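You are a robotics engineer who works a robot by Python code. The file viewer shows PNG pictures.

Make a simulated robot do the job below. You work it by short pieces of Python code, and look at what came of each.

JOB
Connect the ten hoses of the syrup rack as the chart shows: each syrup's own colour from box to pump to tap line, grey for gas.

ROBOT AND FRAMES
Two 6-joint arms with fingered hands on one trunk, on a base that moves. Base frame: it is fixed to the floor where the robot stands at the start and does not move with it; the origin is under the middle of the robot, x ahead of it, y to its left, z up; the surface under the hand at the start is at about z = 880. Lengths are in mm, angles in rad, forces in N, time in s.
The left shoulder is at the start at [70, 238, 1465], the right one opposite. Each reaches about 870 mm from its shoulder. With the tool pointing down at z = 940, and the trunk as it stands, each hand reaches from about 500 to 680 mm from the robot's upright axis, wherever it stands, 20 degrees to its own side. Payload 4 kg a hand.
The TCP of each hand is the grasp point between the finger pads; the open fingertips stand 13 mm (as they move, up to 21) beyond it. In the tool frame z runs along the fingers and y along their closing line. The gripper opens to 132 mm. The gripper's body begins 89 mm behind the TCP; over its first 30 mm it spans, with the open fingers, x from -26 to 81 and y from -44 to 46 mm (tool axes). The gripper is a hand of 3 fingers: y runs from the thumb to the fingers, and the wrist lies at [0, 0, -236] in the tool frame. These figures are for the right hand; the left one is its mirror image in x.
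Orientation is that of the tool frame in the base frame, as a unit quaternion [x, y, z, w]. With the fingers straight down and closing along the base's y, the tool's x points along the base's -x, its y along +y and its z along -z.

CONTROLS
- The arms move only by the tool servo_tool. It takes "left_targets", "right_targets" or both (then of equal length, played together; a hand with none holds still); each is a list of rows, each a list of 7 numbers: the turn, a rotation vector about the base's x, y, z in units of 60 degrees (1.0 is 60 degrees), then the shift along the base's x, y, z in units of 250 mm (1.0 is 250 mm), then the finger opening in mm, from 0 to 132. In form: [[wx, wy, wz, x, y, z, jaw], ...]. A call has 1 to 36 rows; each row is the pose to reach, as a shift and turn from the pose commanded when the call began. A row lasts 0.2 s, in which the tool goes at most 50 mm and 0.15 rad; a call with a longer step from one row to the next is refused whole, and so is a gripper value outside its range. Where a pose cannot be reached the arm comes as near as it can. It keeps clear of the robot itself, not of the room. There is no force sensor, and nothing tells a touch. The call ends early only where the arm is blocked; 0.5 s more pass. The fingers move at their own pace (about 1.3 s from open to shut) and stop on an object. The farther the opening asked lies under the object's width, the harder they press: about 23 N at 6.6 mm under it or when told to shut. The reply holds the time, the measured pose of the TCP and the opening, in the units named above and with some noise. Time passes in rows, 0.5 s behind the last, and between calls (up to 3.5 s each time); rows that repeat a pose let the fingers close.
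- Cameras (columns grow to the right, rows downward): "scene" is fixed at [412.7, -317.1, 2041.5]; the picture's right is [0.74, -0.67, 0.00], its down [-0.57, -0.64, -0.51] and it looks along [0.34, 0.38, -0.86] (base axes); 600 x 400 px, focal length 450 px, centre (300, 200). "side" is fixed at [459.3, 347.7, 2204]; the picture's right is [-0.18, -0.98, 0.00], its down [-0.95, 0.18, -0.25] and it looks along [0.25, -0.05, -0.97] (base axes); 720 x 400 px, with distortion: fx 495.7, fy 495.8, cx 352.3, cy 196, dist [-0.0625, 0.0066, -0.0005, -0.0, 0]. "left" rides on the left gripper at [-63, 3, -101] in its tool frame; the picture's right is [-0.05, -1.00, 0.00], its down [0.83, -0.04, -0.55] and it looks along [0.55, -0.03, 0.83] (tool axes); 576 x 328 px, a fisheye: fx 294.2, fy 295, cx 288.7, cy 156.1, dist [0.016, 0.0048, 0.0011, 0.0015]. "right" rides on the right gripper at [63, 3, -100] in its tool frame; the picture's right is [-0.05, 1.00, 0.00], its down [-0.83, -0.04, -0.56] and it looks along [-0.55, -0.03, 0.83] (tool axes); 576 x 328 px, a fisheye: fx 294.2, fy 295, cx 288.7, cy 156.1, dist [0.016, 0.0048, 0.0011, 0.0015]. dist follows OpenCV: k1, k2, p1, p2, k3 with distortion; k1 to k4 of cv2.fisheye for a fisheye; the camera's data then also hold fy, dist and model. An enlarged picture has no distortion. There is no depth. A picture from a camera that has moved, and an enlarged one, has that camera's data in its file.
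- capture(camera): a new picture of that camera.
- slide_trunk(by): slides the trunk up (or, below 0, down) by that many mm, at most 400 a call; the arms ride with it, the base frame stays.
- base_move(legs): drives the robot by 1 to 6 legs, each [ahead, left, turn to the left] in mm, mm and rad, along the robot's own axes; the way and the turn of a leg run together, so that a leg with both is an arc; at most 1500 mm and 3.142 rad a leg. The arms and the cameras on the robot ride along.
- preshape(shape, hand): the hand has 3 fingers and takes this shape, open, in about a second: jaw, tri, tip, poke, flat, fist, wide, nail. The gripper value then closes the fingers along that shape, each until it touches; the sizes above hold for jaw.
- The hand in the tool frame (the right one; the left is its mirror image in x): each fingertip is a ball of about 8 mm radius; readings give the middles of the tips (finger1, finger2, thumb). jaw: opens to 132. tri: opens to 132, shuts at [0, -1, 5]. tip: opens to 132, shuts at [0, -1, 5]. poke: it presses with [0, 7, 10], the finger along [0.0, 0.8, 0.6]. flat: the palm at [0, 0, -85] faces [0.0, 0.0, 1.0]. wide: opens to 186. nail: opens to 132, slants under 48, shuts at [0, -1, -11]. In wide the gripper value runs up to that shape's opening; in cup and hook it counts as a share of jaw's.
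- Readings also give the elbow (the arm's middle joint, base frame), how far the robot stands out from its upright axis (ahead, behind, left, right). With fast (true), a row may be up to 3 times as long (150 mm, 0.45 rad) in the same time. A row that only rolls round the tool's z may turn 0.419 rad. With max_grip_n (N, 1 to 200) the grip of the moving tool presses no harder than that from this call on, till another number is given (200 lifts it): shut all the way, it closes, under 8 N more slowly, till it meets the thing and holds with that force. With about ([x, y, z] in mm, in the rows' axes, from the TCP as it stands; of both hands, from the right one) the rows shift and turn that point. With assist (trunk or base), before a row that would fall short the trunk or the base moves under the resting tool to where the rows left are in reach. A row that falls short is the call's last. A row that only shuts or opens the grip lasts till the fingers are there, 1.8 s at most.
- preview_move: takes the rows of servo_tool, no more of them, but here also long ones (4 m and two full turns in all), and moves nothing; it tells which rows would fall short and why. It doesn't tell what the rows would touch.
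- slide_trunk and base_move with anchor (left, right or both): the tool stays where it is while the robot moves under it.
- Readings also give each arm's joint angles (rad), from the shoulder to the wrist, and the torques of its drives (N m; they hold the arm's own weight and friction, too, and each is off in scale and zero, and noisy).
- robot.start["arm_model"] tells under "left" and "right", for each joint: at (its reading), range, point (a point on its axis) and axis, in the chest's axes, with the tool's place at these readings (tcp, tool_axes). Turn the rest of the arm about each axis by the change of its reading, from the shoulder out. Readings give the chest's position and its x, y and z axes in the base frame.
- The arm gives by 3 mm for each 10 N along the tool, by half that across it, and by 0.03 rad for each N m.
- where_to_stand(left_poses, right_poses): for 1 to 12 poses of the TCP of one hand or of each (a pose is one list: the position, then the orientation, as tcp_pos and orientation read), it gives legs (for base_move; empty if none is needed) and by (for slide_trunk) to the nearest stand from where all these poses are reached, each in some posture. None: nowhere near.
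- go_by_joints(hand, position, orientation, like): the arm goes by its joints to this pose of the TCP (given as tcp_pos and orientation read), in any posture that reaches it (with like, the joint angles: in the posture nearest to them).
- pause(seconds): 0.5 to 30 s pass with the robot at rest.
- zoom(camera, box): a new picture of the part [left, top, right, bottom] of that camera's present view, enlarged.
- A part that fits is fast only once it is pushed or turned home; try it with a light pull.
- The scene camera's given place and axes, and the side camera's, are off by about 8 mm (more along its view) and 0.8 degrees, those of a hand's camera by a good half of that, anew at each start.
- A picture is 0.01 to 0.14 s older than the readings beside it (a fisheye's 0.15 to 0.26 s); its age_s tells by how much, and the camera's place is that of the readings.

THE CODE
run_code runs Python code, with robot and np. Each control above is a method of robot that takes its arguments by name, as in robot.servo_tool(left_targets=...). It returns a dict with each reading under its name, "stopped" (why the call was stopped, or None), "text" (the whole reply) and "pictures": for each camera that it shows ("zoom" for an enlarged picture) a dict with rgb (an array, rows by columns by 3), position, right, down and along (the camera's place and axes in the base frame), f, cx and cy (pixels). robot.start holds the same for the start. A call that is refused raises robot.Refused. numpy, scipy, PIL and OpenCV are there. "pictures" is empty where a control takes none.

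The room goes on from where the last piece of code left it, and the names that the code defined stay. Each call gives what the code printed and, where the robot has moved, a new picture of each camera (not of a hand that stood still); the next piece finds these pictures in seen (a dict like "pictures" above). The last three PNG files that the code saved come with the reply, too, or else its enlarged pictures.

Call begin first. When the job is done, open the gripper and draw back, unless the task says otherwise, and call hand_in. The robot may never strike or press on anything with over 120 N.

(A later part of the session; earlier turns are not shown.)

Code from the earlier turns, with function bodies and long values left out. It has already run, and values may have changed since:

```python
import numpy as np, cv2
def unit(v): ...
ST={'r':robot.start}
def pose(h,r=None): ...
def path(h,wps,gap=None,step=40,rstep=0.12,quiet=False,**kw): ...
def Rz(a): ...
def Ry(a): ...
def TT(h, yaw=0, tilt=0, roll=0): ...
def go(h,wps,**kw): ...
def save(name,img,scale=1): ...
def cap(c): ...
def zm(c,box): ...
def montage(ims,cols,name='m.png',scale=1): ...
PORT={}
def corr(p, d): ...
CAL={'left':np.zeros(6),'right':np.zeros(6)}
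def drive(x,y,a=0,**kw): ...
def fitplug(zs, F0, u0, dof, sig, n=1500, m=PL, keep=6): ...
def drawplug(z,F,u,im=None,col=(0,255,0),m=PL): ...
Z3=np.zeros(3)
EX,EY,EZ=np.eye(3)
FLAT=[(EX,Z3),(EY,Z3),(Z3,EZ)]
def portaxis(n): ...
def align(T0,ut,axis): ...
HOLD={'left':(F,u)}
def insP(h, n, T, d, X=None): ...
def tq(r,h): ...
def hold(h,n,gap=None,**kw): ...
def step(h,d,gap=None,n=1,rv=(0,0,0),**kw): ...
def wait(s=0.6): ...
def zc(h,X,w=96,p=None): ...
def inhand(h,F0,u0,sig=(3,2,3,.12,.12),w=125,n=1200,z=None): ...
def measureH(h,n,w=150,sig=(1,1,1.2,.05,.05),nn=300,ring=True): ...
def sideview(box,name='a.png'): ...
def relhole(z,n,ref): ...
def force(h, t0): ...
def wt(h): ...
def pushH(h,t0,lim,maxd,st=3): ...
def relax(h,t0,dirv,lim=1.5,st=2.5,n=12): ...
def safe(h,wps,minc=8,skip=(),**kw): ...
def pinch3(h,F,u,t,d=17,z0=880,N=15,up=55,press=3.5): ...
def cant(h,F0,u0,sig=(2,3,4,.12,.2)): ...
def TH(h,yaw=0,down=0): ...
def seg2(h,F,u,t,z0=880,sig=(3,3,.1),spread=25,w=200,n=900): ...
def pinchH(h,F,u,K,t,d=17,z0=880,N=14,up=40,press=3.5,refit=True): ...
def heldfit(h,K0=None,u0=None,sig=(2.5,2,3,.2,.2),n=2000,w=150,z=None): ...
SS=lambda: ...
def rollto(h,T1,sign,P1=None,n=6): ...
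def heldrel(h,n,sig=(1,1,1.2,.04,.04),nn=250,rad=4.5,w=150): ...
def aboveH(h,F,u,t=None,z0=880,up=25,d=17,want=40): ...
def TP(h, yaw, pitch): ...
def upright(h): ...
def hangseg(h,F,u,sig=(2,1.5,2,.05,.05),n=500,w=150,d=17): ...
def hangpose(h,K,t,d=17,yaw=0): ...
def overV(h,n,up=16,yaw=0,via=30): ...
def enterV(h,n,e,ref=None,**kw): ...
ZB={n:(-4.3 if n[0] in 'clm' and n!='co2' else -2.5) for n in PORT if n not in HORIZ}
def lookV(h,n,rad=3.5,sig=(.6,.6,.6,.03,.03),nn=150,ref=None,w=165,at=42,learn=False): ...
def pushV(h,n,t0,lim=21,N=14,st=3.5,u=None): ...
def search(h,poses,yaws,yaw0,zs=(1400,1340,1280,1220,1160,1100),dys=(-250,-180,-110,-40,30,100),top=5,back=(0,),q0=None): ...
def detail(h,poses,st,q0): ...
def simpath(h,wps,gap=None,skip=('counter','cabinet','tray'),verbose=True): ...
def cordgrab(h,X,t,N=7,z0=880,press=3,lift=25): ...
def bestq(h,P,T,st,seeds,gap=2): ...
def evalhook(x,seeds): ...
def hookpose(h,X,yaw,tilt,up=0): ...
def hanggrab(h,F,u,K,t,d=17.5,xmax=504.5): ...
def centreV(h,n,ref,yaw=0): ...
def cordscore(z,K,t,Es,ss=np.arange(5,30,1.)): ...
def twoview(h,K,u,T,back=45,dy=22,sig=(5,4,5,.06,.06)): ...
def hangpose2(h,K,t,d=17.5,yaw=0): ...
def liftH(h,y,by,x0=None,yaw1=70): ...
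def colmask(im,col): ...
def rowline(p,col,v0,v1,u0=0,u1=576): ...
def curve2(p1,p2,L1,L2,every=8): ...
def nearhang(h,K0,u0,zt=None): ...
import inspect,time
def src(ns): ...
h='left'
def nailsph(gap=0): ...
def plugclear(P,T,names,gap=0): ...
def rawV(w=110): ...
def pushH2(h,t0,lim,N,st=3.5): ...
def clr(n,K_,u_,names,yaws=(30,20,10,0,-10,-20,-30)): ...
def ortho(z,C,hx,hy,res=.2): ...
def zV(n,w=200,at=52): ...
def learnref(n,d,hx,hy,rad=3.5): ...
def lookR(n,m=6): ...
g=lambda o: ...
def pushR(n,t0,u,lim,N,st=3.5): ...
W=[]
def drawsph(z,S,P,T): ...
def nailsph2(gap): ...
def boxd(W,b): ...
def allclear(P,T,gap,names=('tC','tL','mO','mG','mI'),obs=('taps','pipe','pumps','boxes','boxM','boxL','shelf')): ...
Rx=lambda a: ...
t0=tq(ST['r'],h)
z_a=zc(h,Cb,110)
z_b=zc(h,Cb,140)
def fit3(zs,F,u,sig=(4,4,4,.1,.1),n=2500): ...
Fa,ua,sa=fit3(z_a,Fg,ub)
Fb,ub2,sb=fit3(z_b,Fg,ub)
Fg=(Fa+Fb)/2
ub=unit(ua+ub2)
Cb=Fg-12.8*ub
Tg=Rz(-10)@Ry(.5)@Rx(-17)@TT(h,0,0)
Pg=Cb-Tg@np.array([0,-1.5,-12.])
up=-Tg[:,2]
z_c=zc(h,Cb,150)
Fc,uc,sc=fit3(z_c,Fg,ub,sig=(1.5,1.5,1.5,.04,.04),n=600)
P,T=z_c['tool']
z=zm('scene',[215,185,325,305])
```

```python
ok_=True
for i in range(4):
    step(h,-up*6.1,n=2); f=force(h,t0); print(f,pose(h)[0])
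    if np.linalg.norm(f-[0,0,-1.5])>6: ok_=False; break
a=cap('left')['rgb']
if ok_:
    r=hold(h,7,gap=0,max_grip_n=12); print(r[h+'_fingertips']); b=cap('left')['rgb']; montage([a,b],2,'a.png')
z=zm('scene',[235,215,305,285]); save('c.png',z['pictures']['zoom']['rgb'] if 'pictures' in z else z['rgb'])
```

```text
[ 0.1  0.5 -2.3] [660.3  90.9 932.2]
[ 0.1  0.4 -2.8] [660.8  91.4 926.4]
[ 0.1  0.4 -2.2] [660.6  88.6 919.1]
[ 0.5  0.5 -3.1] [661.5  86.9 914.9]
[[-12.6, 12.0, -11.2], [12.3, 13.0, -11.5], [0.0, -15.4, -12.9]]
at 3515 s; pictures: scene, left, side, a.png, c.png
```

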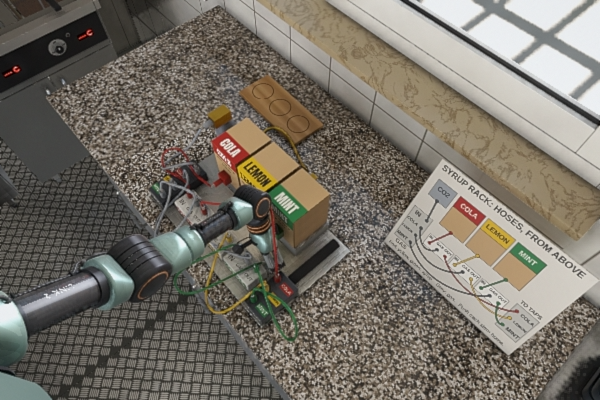

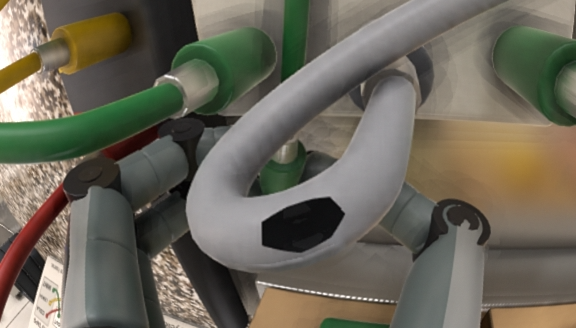

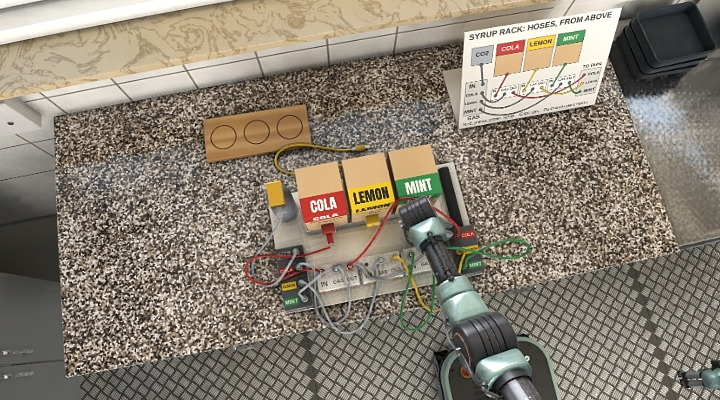

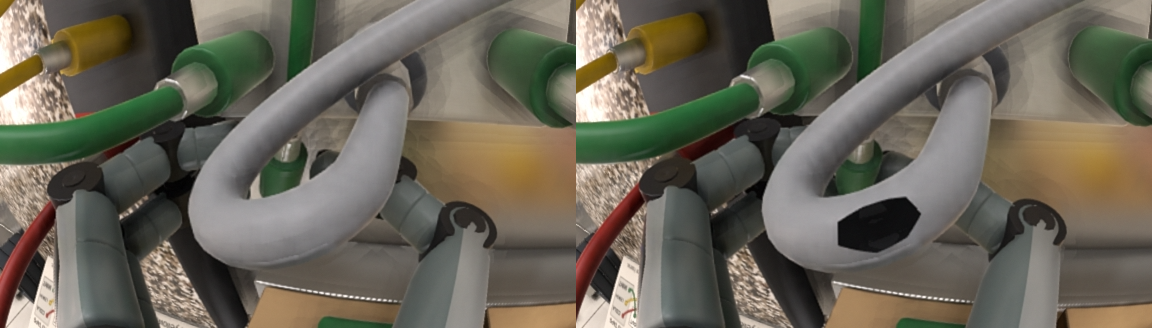

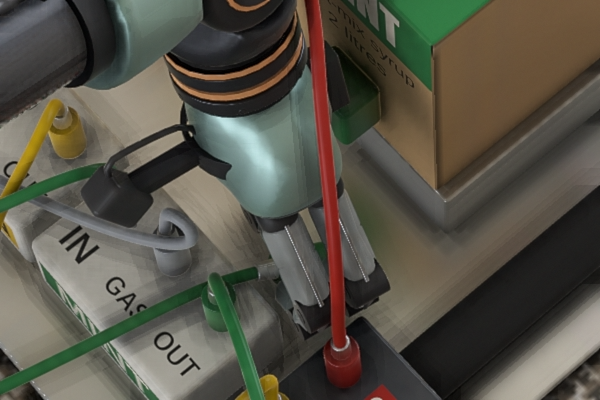

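```python
step(h,up*20,n=3); print(force(h,t0)); r=step(h,up*25+[0,3,0],n=4); print(force(h,t0),r[h+'_fingertips']); wait(.5)
go(h,[([662,112,968],Rz(-3)@Rx(-6)@TT(h,0,0))],step=6); wait(.5); print(force(h,t0))
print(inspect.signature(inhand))
P,T=pose(h); z=zc(h,P+T@np.array([0,-1,-12.]),150)
uh=Tg.T@ub; Fh=np.array([0,-1.5,-12.])+12.8*uh
Fh,uh,sc,im,_=inhand(h,Fh,uh,sig=(2,1.5,2,.15,.15),n=1500,z=z); print(Fh,uh.round(3).tolist(),sc); save('a.png',im)
```

```text
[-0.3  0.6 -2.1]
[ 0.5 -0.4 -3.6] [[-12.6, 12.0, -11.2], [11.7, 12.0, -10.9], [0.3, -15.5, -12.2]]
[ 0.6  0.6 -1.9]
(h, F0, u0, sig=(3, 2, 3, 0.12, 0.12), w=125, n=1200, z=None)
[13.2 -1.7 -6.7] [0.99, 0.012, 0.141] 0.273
at 3522 s; pictures: scene, left, side, a.png
```

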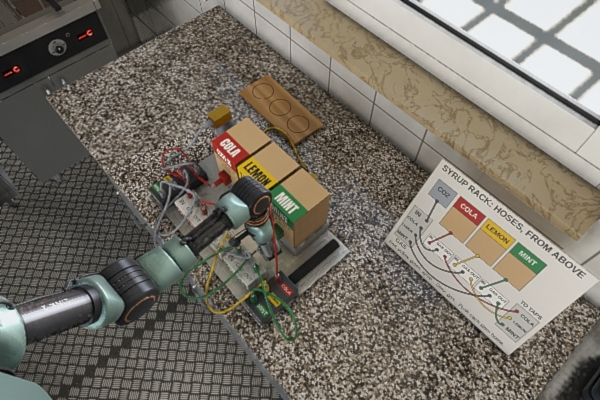

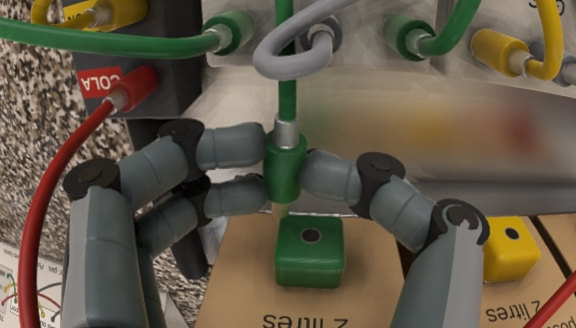

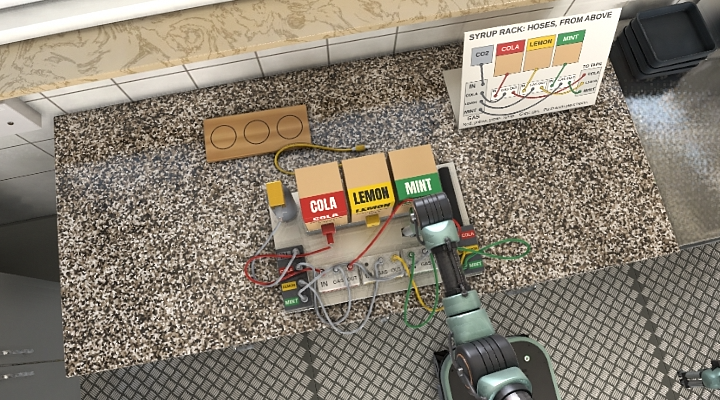

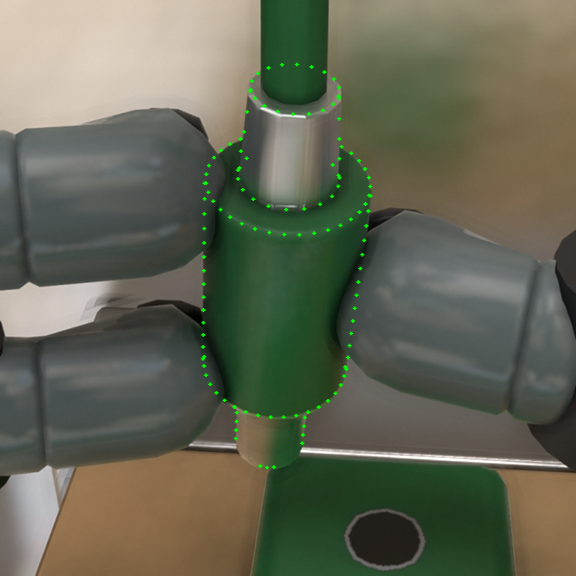

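```python
n='boxM'; HOLD[h]=(Fh,uh)
T=align(TT(h,0,0),uh,portaxis(n)); P=insP(h,n,T,11,X=PORT[n]+[2,1.5,-1]); print(P,allclear(P,T,12))
go(h,[(P,T)],step=5); print(force(h,t0))
res=measureH(h,n); save('b.png',[x for x in res if isinstance(x,np.ndarray) and x.ndim==3][0]); print(HOLD[h])
```

```text
[667.5 124.6 961.8] {'tC': 41.3, 'tL': 60.2, 'mO': 25.5, 'mG': 28.7, 'mI': 35.6, 'taps': 52.9, 'pipe': 77.0, 'pumps': 36.7, 'boxes': 28.0, 'boxM': 17.8, 'boxL': 55.9, 'shelf': 40.3}
[-1.3 -0.6  2.5]
ring r 4.402 0.55 dX [0.7 0.5 0.4]
F [13.  -1.6 -5.5] u [0.991, -0.004, 0.134] 0.244 | ring 0.85 dX [0.  0.5 0.9] hole-tip [array([ 7.4, -2.2,  2. ]), array([ 8.1, -2.2,  1.5])] if touching [ 0.  -2.5  7.6] tilt [-0.   1.1  0.7]
(array([13. , -1.6, -5.5]), array([ 1. , -0. ,  0.1]))
at 3528 s; pictures: scene, left, side, b.png
```

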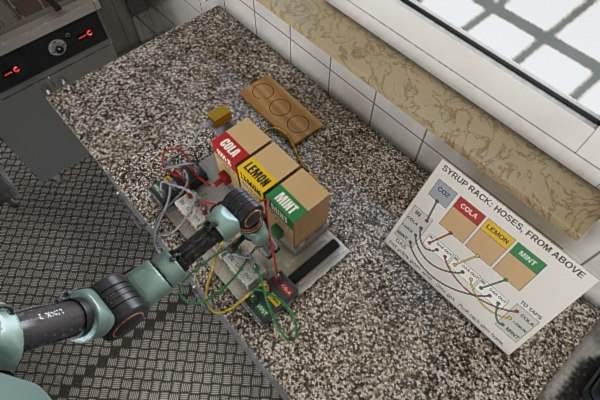

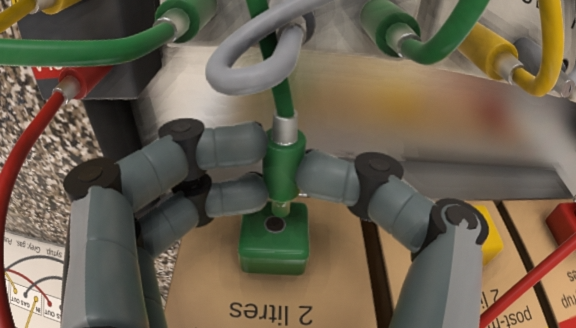

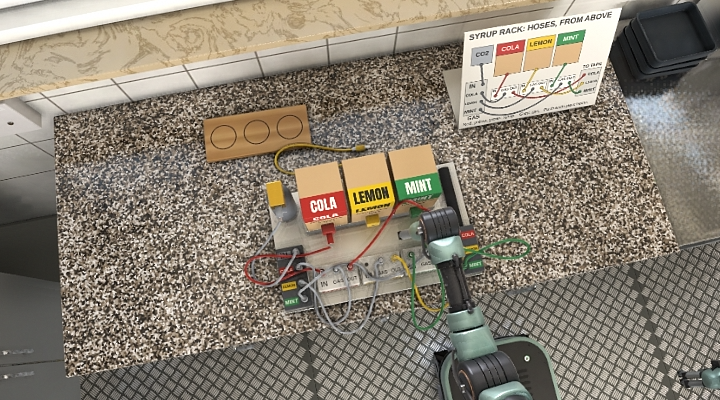

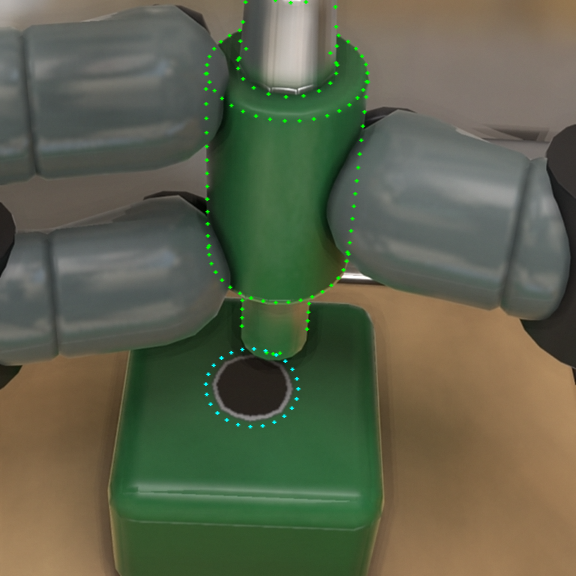

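```python
step(h,[7,-2.2,0.2],n=3,gap=0,max_grip_n=8); t1=tq(ST['r'],h)
for i in range(3):
    step(h,[2,0,0],n=1); f=force(h,t1); print(f,pose(h)[0])
    if f[0]<-2: break
P,T=pose(h); z=zc(h,P+T@(HOLD[h][0]+3*HOLD[h][1]),130)
Fh,uh,sc,im,_=inhand(h,*HOLD[h],sig=(.5,.5,1,.04,.04),n=300,z=z); print(Fh,uh.round(3).tolist(),sc,ST['r'][h+'_fingertips']); montage([z['rgb'],im],2,'a.png')
```

```text
[ 0.6  0.5 -0.6] [676.  125.  963.4]
[ 0.6  0.3 -1.1] [677.7 125.4 962.4]
[ 0.4  0.5 -0.8] [680.2 124.6 962.8]
[13.2 -1.6 -5.8] [0.996, 0.011, 0.083] 0.262 [[-11.4, 11.7, -10.5], [12.2, 12.4, -10.8], [0.6, -15.8, -11.0]]
at 3530 s; pictures: scene, left, side, a.png
```

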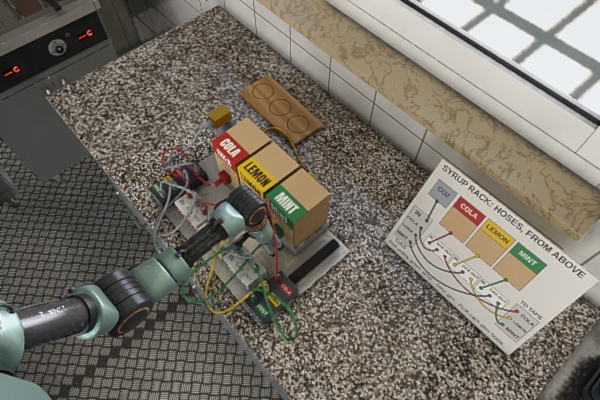

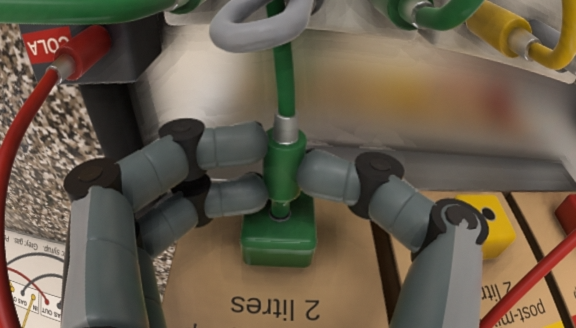

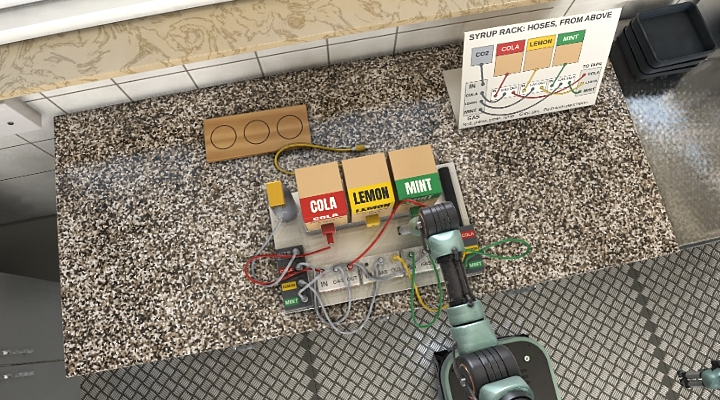

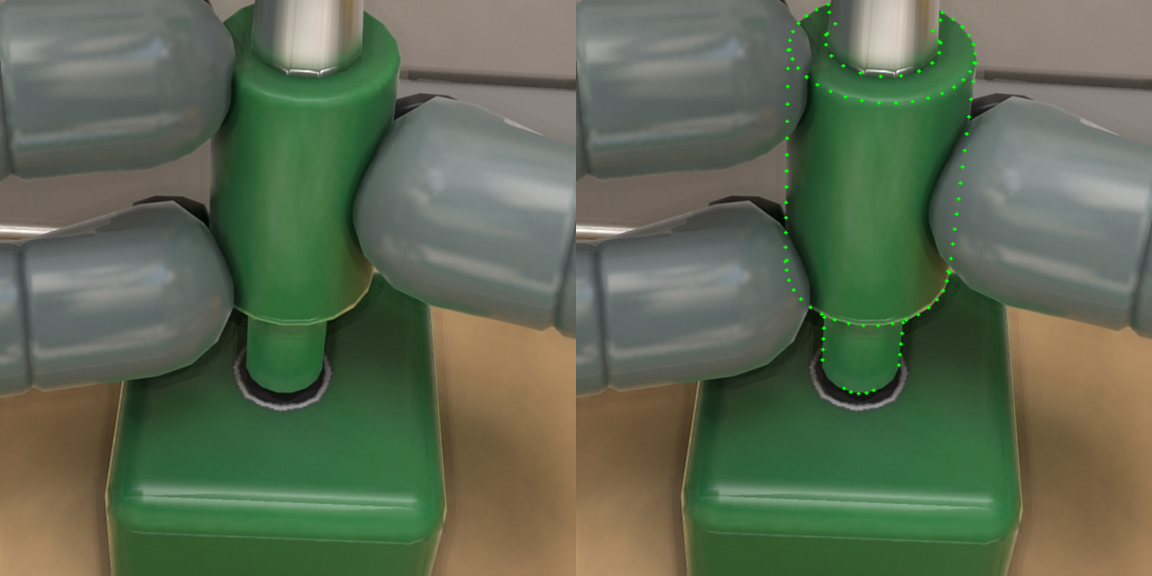

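```python
ims=[]
for i in range(7):
    step(h,[2.2,0,0],n=1,gap=0,max_grip_n=8 if i<2 else 13); f=force(h,t1); P,T=pose(h); print(f,P)
    ims.append(zc(h,P+T@np.array([16,-1.5,-6.]),130)['rgb'][::2,::2])
    if f[0]<-6.5: break
montage(ims,4,'a.png',1.4)
```

```text
[ 0.8  0.2 -1.9] [681.3 125.  963.1]
[-0.7  0.8 -0.6] [683.5 124.8 965. ]
[-2.4  1.  -1.3] [684.5 125.4 964.8]
[-2.4  0.8 -1.4] [686.3 124.  964.3]
[-3.9  0.5 -0. ] [688.8 124.3 963.4]
[-7.   0.4  0.6] [689.2 125.  962.9]
at 3534 s; pictures: scene, left, side, a.png
```

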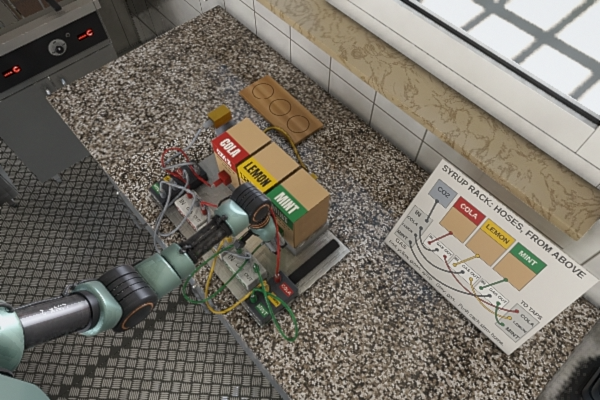

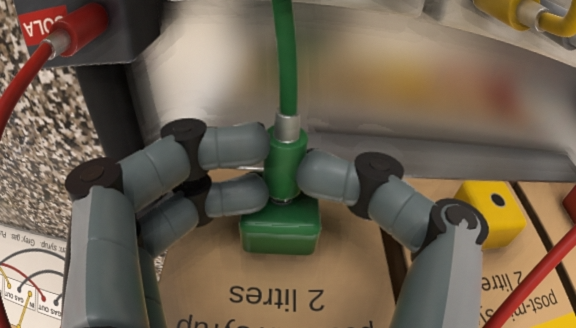

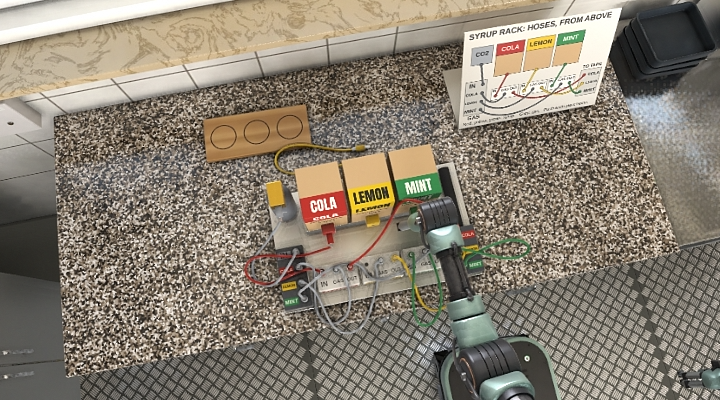

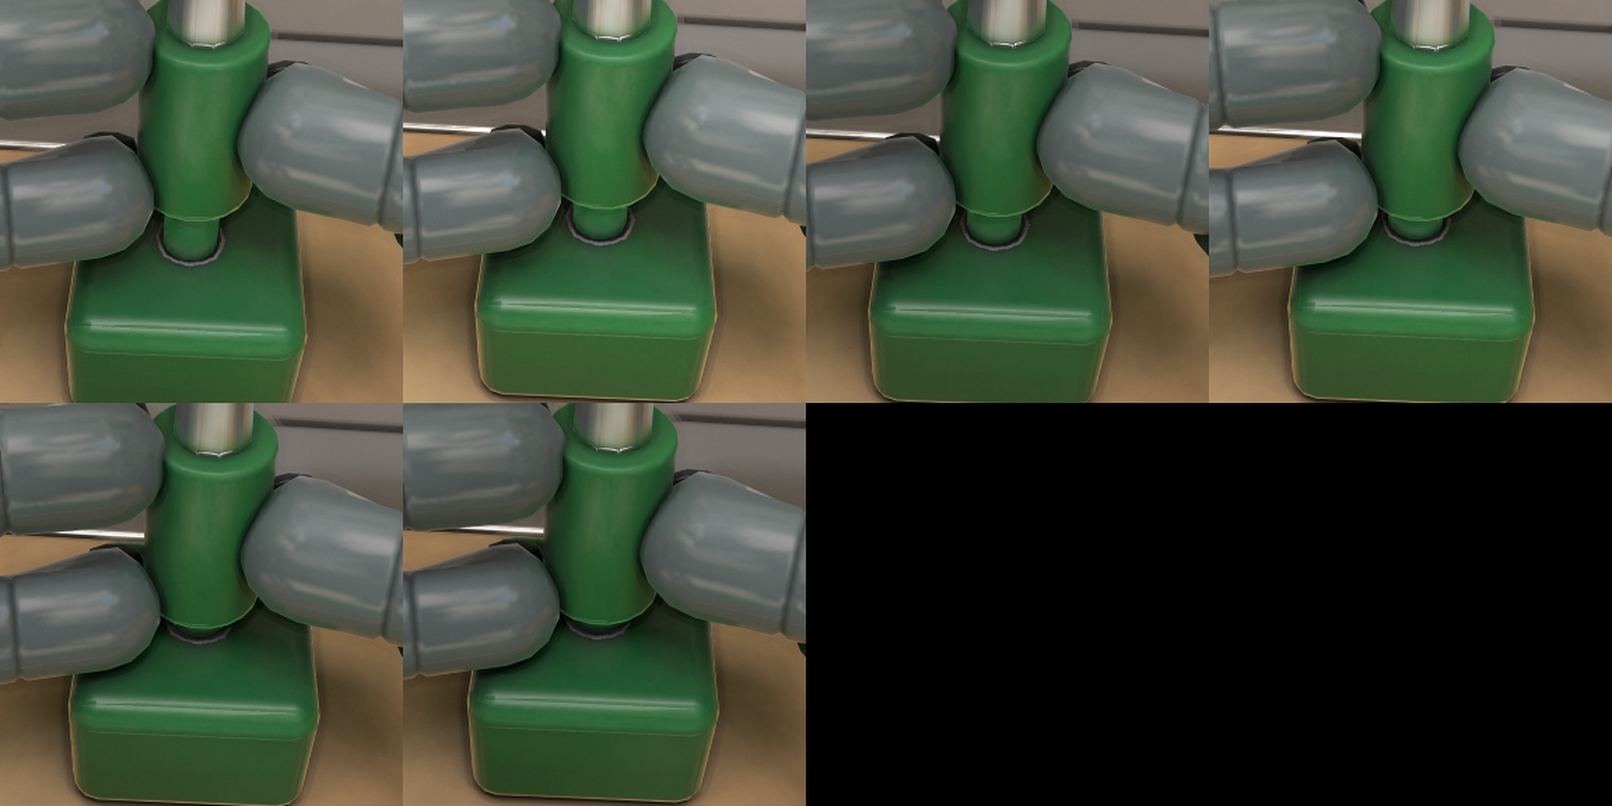

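```python
relax(h,t1,[-1,0,0]); hold(h,4,gap=22); wait(.5)
T=Ry(-3)@TT(h,.6,0); P0=pose(h)[0]
path(h,[(np.array([678.3,124.6,957.6]),T)],step=4); wait(.5)
P,T=pose(h); z=zc(h,P+T@np.array([14,0,-12.]),130)
Fh,uh,sc,im,_=inhand(h,[23,-1.5,-12],[1,0,0.03],sig=(1.5,1,1.5,.04,.04),n=600,z=z); print(P,Fh,uh.round(3).tolist(),sc); save('a.png',im)
```

```text
relaxed [ 1.   1.5 -1.5]
[677.4 124.4 955.2] [ 23.   -1.  -13.1] [1.0, -0.005, 0.012] 0.373
at 3539 s; pictures: scene, left, side, a.png
```

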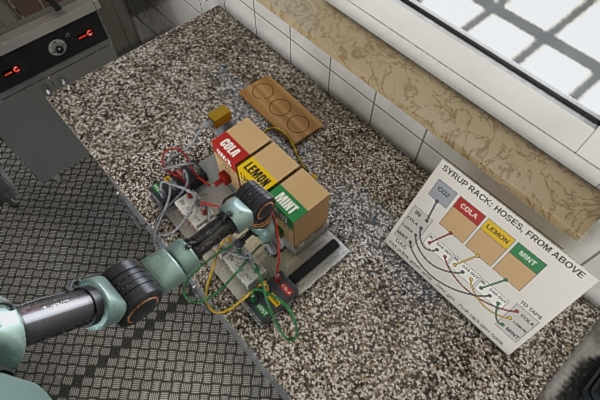

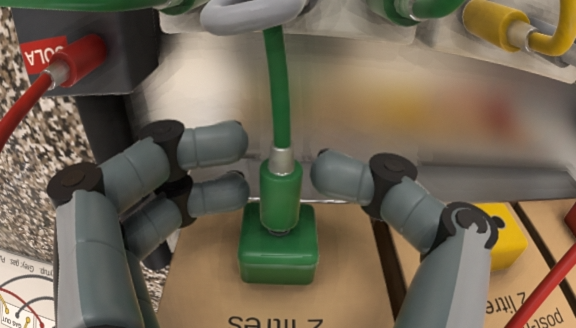

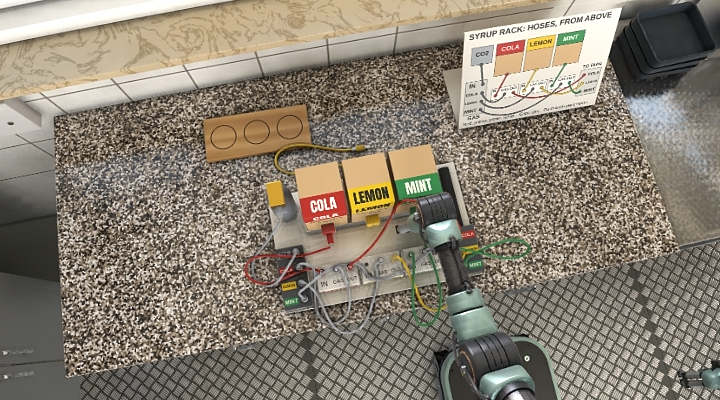

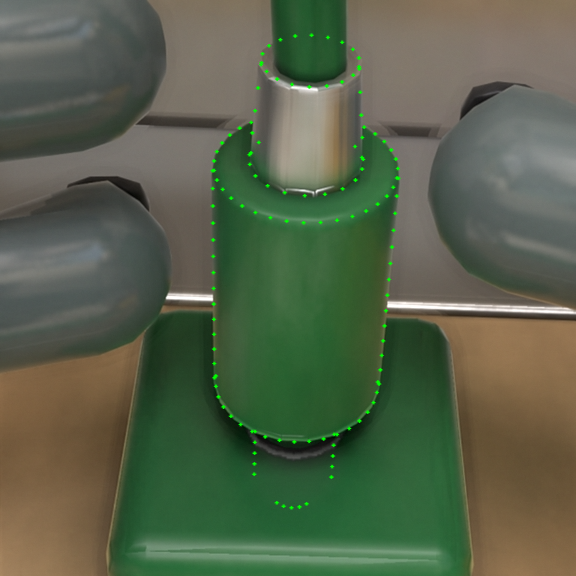

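```python
step(h,[0,0,1],n=2); r=hold(h,6,gap=0,max_grip_n=23); print(r[h+'_fingertips']); t0=tq(ST['r'],h)
ims=pushH2(h,t0,24,9); montage(ims[-8:],4,'a.png',1.4)
```

```text
[[-11.7, 9.1, -12.4], [12.0, 12.9, -11.2], [-0.1, -12.8, -12.2]]
   0 [-4.2 -0.6 -0.1] [679.  127.2 955.7]
   1 [-8.4 -0.9 -0.3] [678.7 126.8 956.4]
   2 [-12.4  -0.2   0.9] [680.3 126.9 955.8]
   3 [-12.    0.6   0.2] [684.6 127.7 954.8]
   4 [-15.3   0.6  -1.2] [685.  127.9 954.5]
   5 [-16.1   1.1  -2.7] [688.1 126.7 953.2]
   6 [-21.6   0.2  -2.9] [687.5 127.5 953.5]
   7 [-26.2  -0.3  -3.4] [687.9 127.5 953.1]
at 3553 s; pictures: scene, right, left, side, a.png
```

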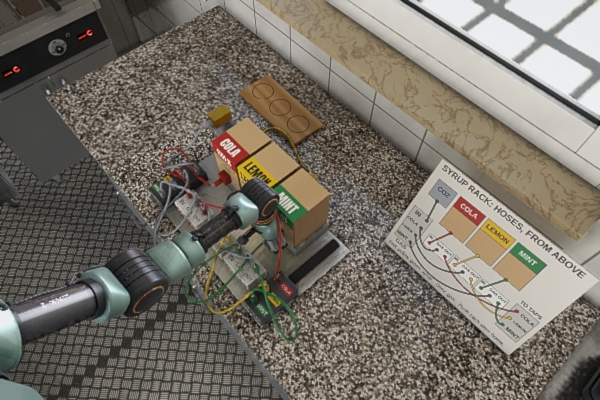

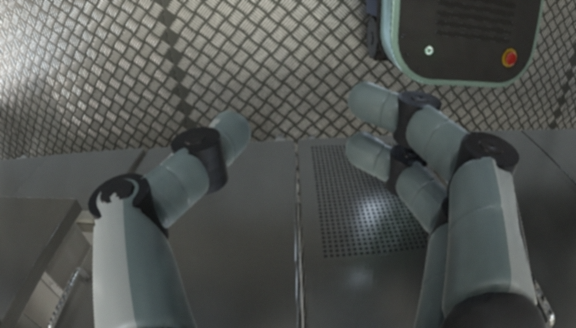

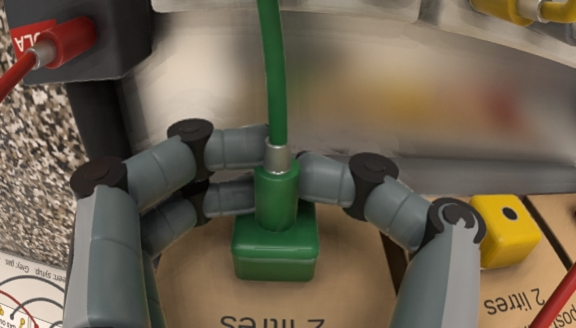

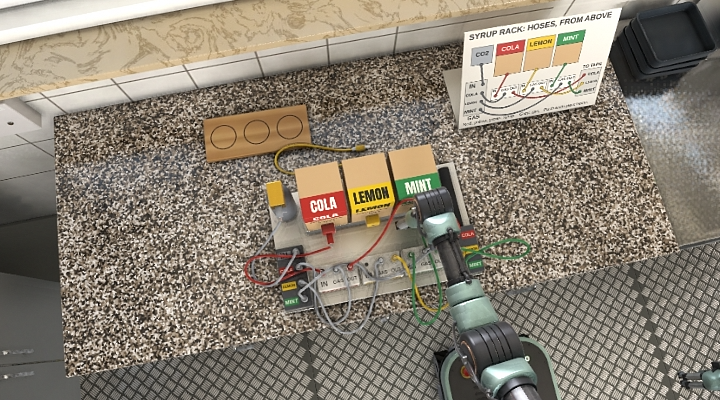

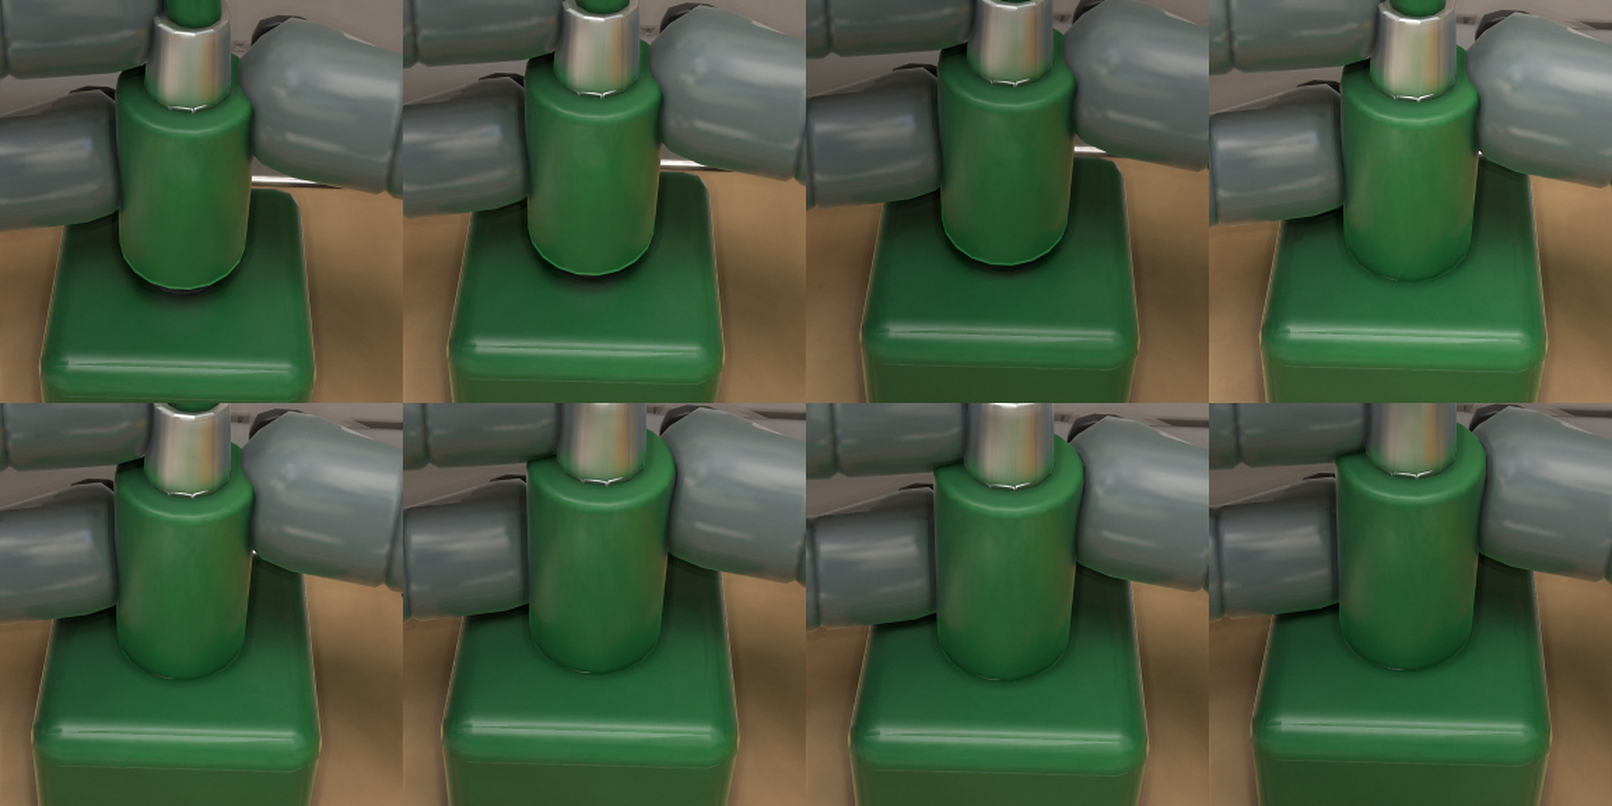

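```python
relax(h,t0,[-1,0,0],lim=4); hold(h,4,gap=30); wait(.5); P,T=pose(h); a=zc(h,P+T@np.array([14,0,-12.]),150)['rgb']
step(h,[-6,0,28],n=4); b=cap('left')['rgb']; step(h,[-15,0,35],n=4); step(h,[-15,0,25],n=4); c=cap('left')['rgb']; print(force(h,t0),pose(h)[0])
drive(55,-85,0); P=pose(h)[0]; print(P)
T=TT(h,70,0); wps=[([612,205,1045],T)]; print(simpath(h,wps)); go(h,wps,step=10); wait(.5)
z=zc(h,PORT['lO']+[0,0,20],200); save('c.png',z['rgb']); save('b.png',a); montage([b,c],2,'a.png')
```

```text
relaxed [-3.7  1.9 -6.2]
[0.7 0.3 2.6] [ 651.2  125.3 1045.6]
base [56.2, -85.7, 0.003] None
[ 624.5  217.5 1044.6]
simpath margin 0.16 jump 0.08 clear (47.0, 'boxes', [12.0, 50.0, -38.0]) end [0.5, 0.12, 0.0, 1.34, 0.11, -1.84, -0.38]
(np.float64(0.1625231079684375), 47.0)
at 3566 s; pictures: scene, right, left, side, c.png, b.png, a.png
```

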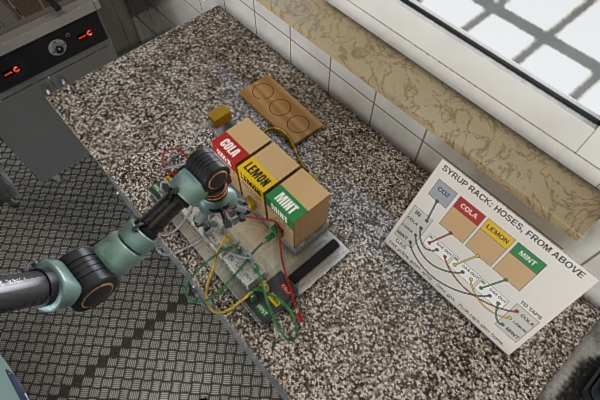

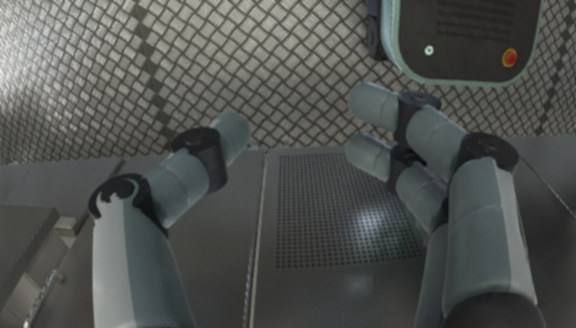

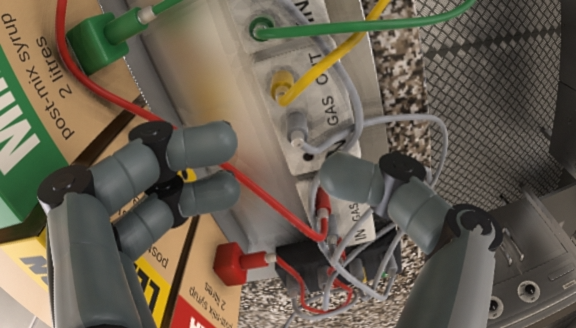

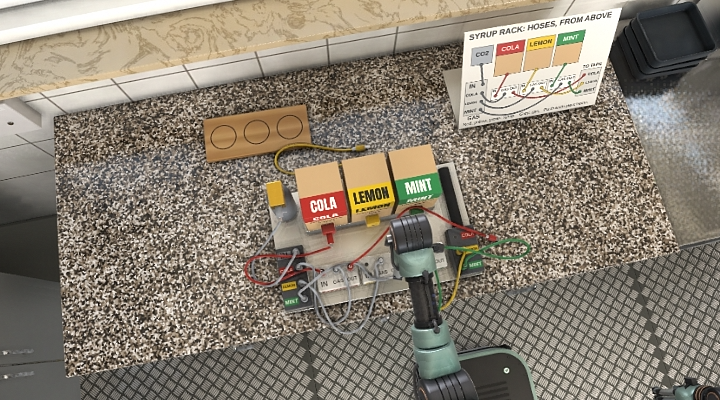

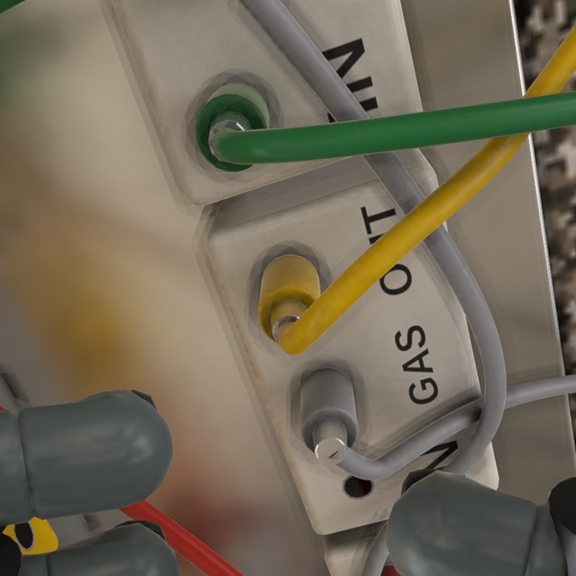

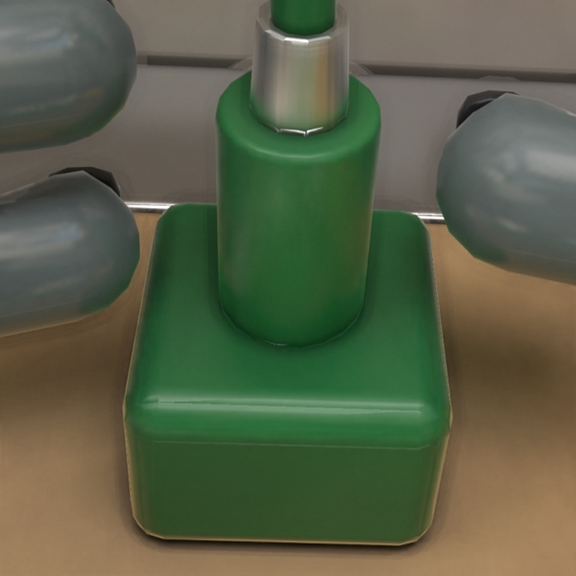

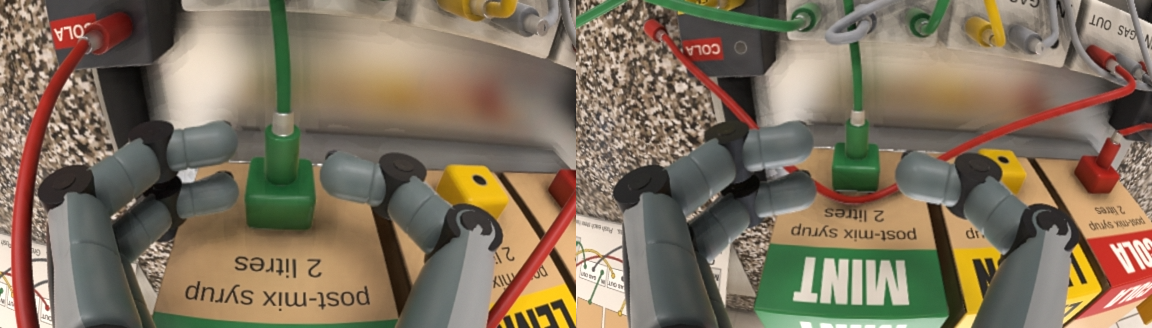

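```python
z1=sideview([420,190,540,280],'a.png')
z=zm('scene',[230,205,340,345]); zs=corr(z['pictures']['zoom'] if 'pictures' in z else z,CAL['scene']); save('b.png',zs['rgb'],1.5)
z=zc(h,PORT['cO']+[0,0,10],100); save('c.png',z['rgb'])
```

```text
at 3566 s; pictures: a.png, b.png, c.png
```

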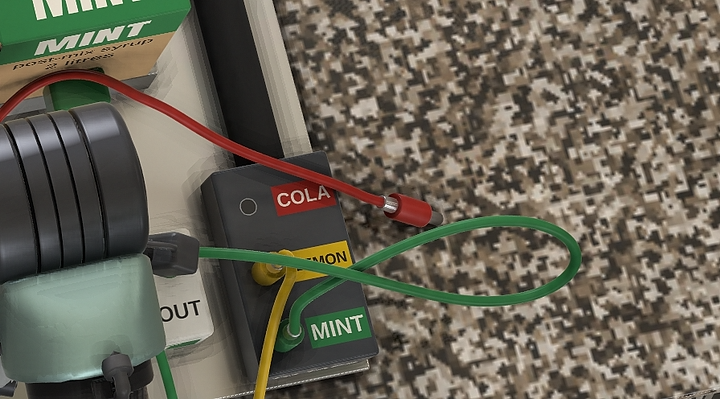

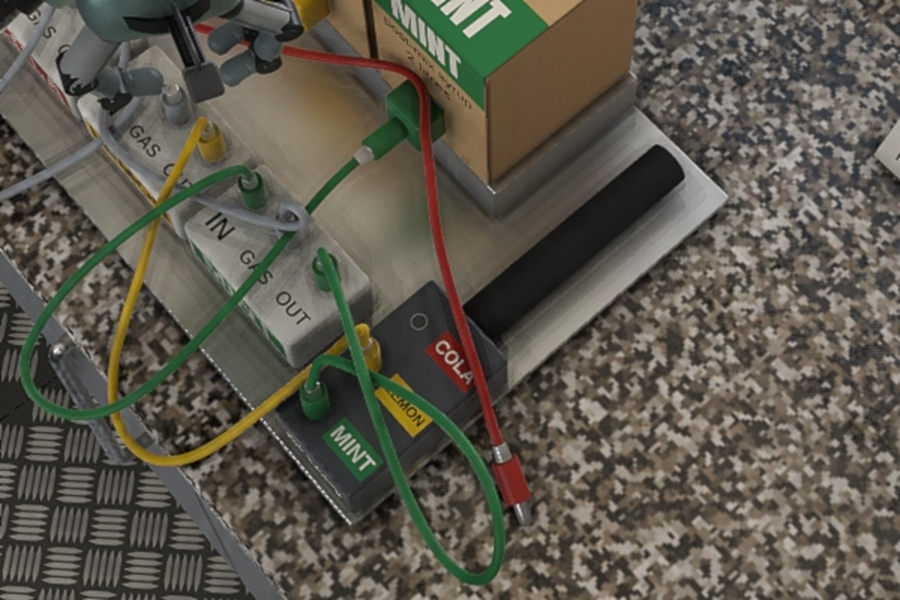

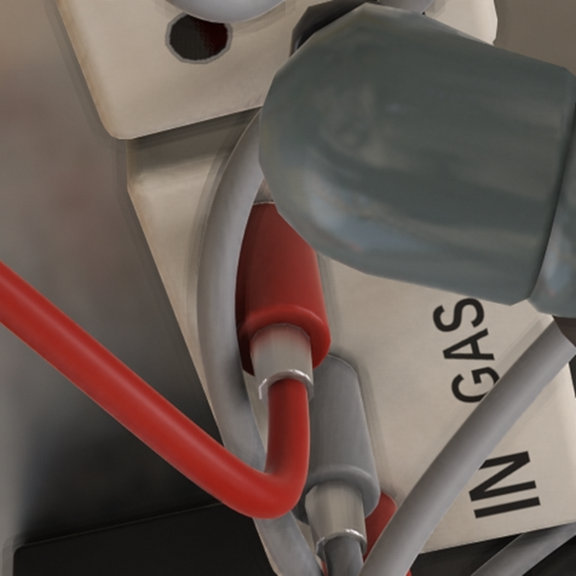

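```python
zR1,zR2=z1,zs
VD=[(np.array([1.,0,0]),Z3),(np.array([0,1.,0]),Z3),(np.array([0,0,1.]),Z3)]
def seat(z,m,dz=0,sig=(2,2,3),n=700):
    F,u,s=fitplug(z,PORT[m]+[0,0,ZB[m]+dz],np.array([0,0,-1.]),VD,sig,n=n,keep=3); return F,u,s
def holes_z(z,ms):
    im=z['rgb'].copy()
    for m in ms:
        F,u,s=seat(z,m); print(m,F-PORT[m]-[0,0,ZB[m]],s); im=drawplug(z,F,u,im)
    return im
T=TT(h,70,0); Xl=PORT['lO']+[0,1,0]
Pl=np.array([Xl[0],Xl[1],953.])-T@np.array([0,-3.7,-11.5]); print(Pl,allclear(Pl-[0,0,5],T,20,names=('lG','mI','mG'),obs=('pumps','boxes','boxL','boxM')))
go(h,[(Pl+[0,0,62],T)],step=8,gap=30); wait(.5); t0=tq(ST['r'],h)
z=zc(h,PORT['lO']+[0,0,15],190); save('a.png',holes_z(z,['lO','lG','mI']))
```

```text
[617.8 205.3 941.5] {'lG': 16.1, 'mI': 13.8, 'mG': 46.9, 'pumps': 3.5, 'boxes': 38.1, 'boxL': 30.3, 'boxM': 41.9}
lO [1.8 0.5 7.2] 0.361
lG [2.3 0.7 4. ] 0.33
mI [1.3 0.7 4.2] 0.354
at 3569 s; pictures: scene, left, side, a.png
```

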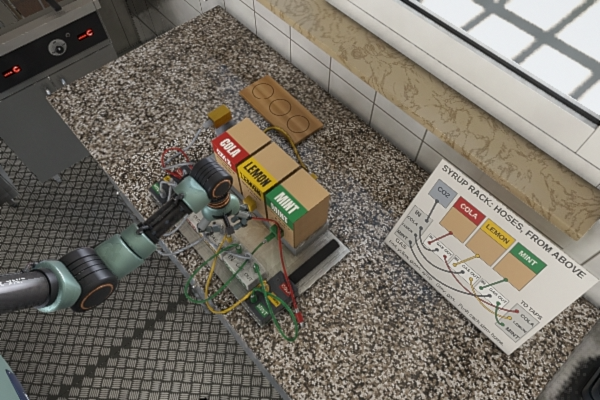

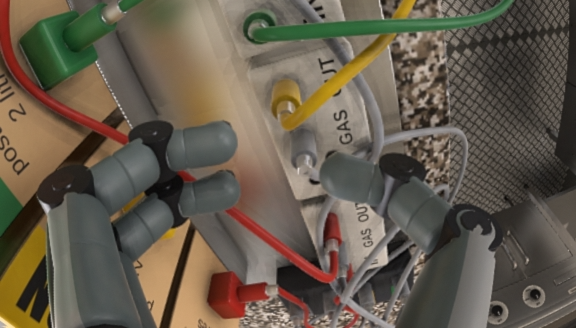

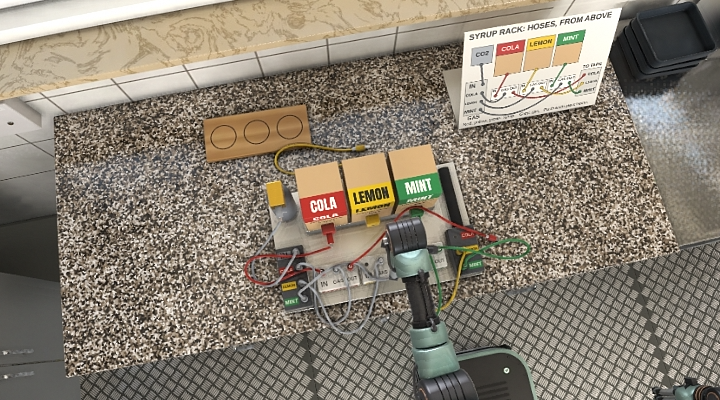

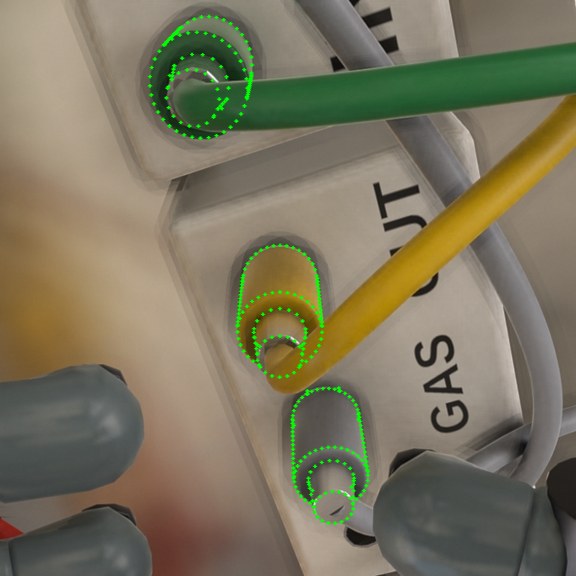

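```python
T=TT(h,70,0); Pl=np.array([616.1,206.1,956.])-T@np.array([0,-3.7,-11.5])
go(h,[(Pl+[0,0,40],T)],step=6,gap=28); print(force(h,t0))
go(h,[(Pl+[0,0,18],T)],step=6); print(force(h,t0)); wait(.5)
z=zc(h,PORT['lO']+[0,0,20],190); F,u,s=seat(z,'lO',dz=6); P,T_=z['tool']; print(F,s,'tool',T_.T@(F+[0,0,19]-P)); save('a.png',drawplug(z,F,u))
```

```text
[-0.   0.1 -0.5]
[-0.4 -0.5 -0.9]
[615.8 205.8 939.9] 0.448 tool [-2.3 -4.9  4.9]
at 3572 s; pictures: scene, left, side, a.png
```

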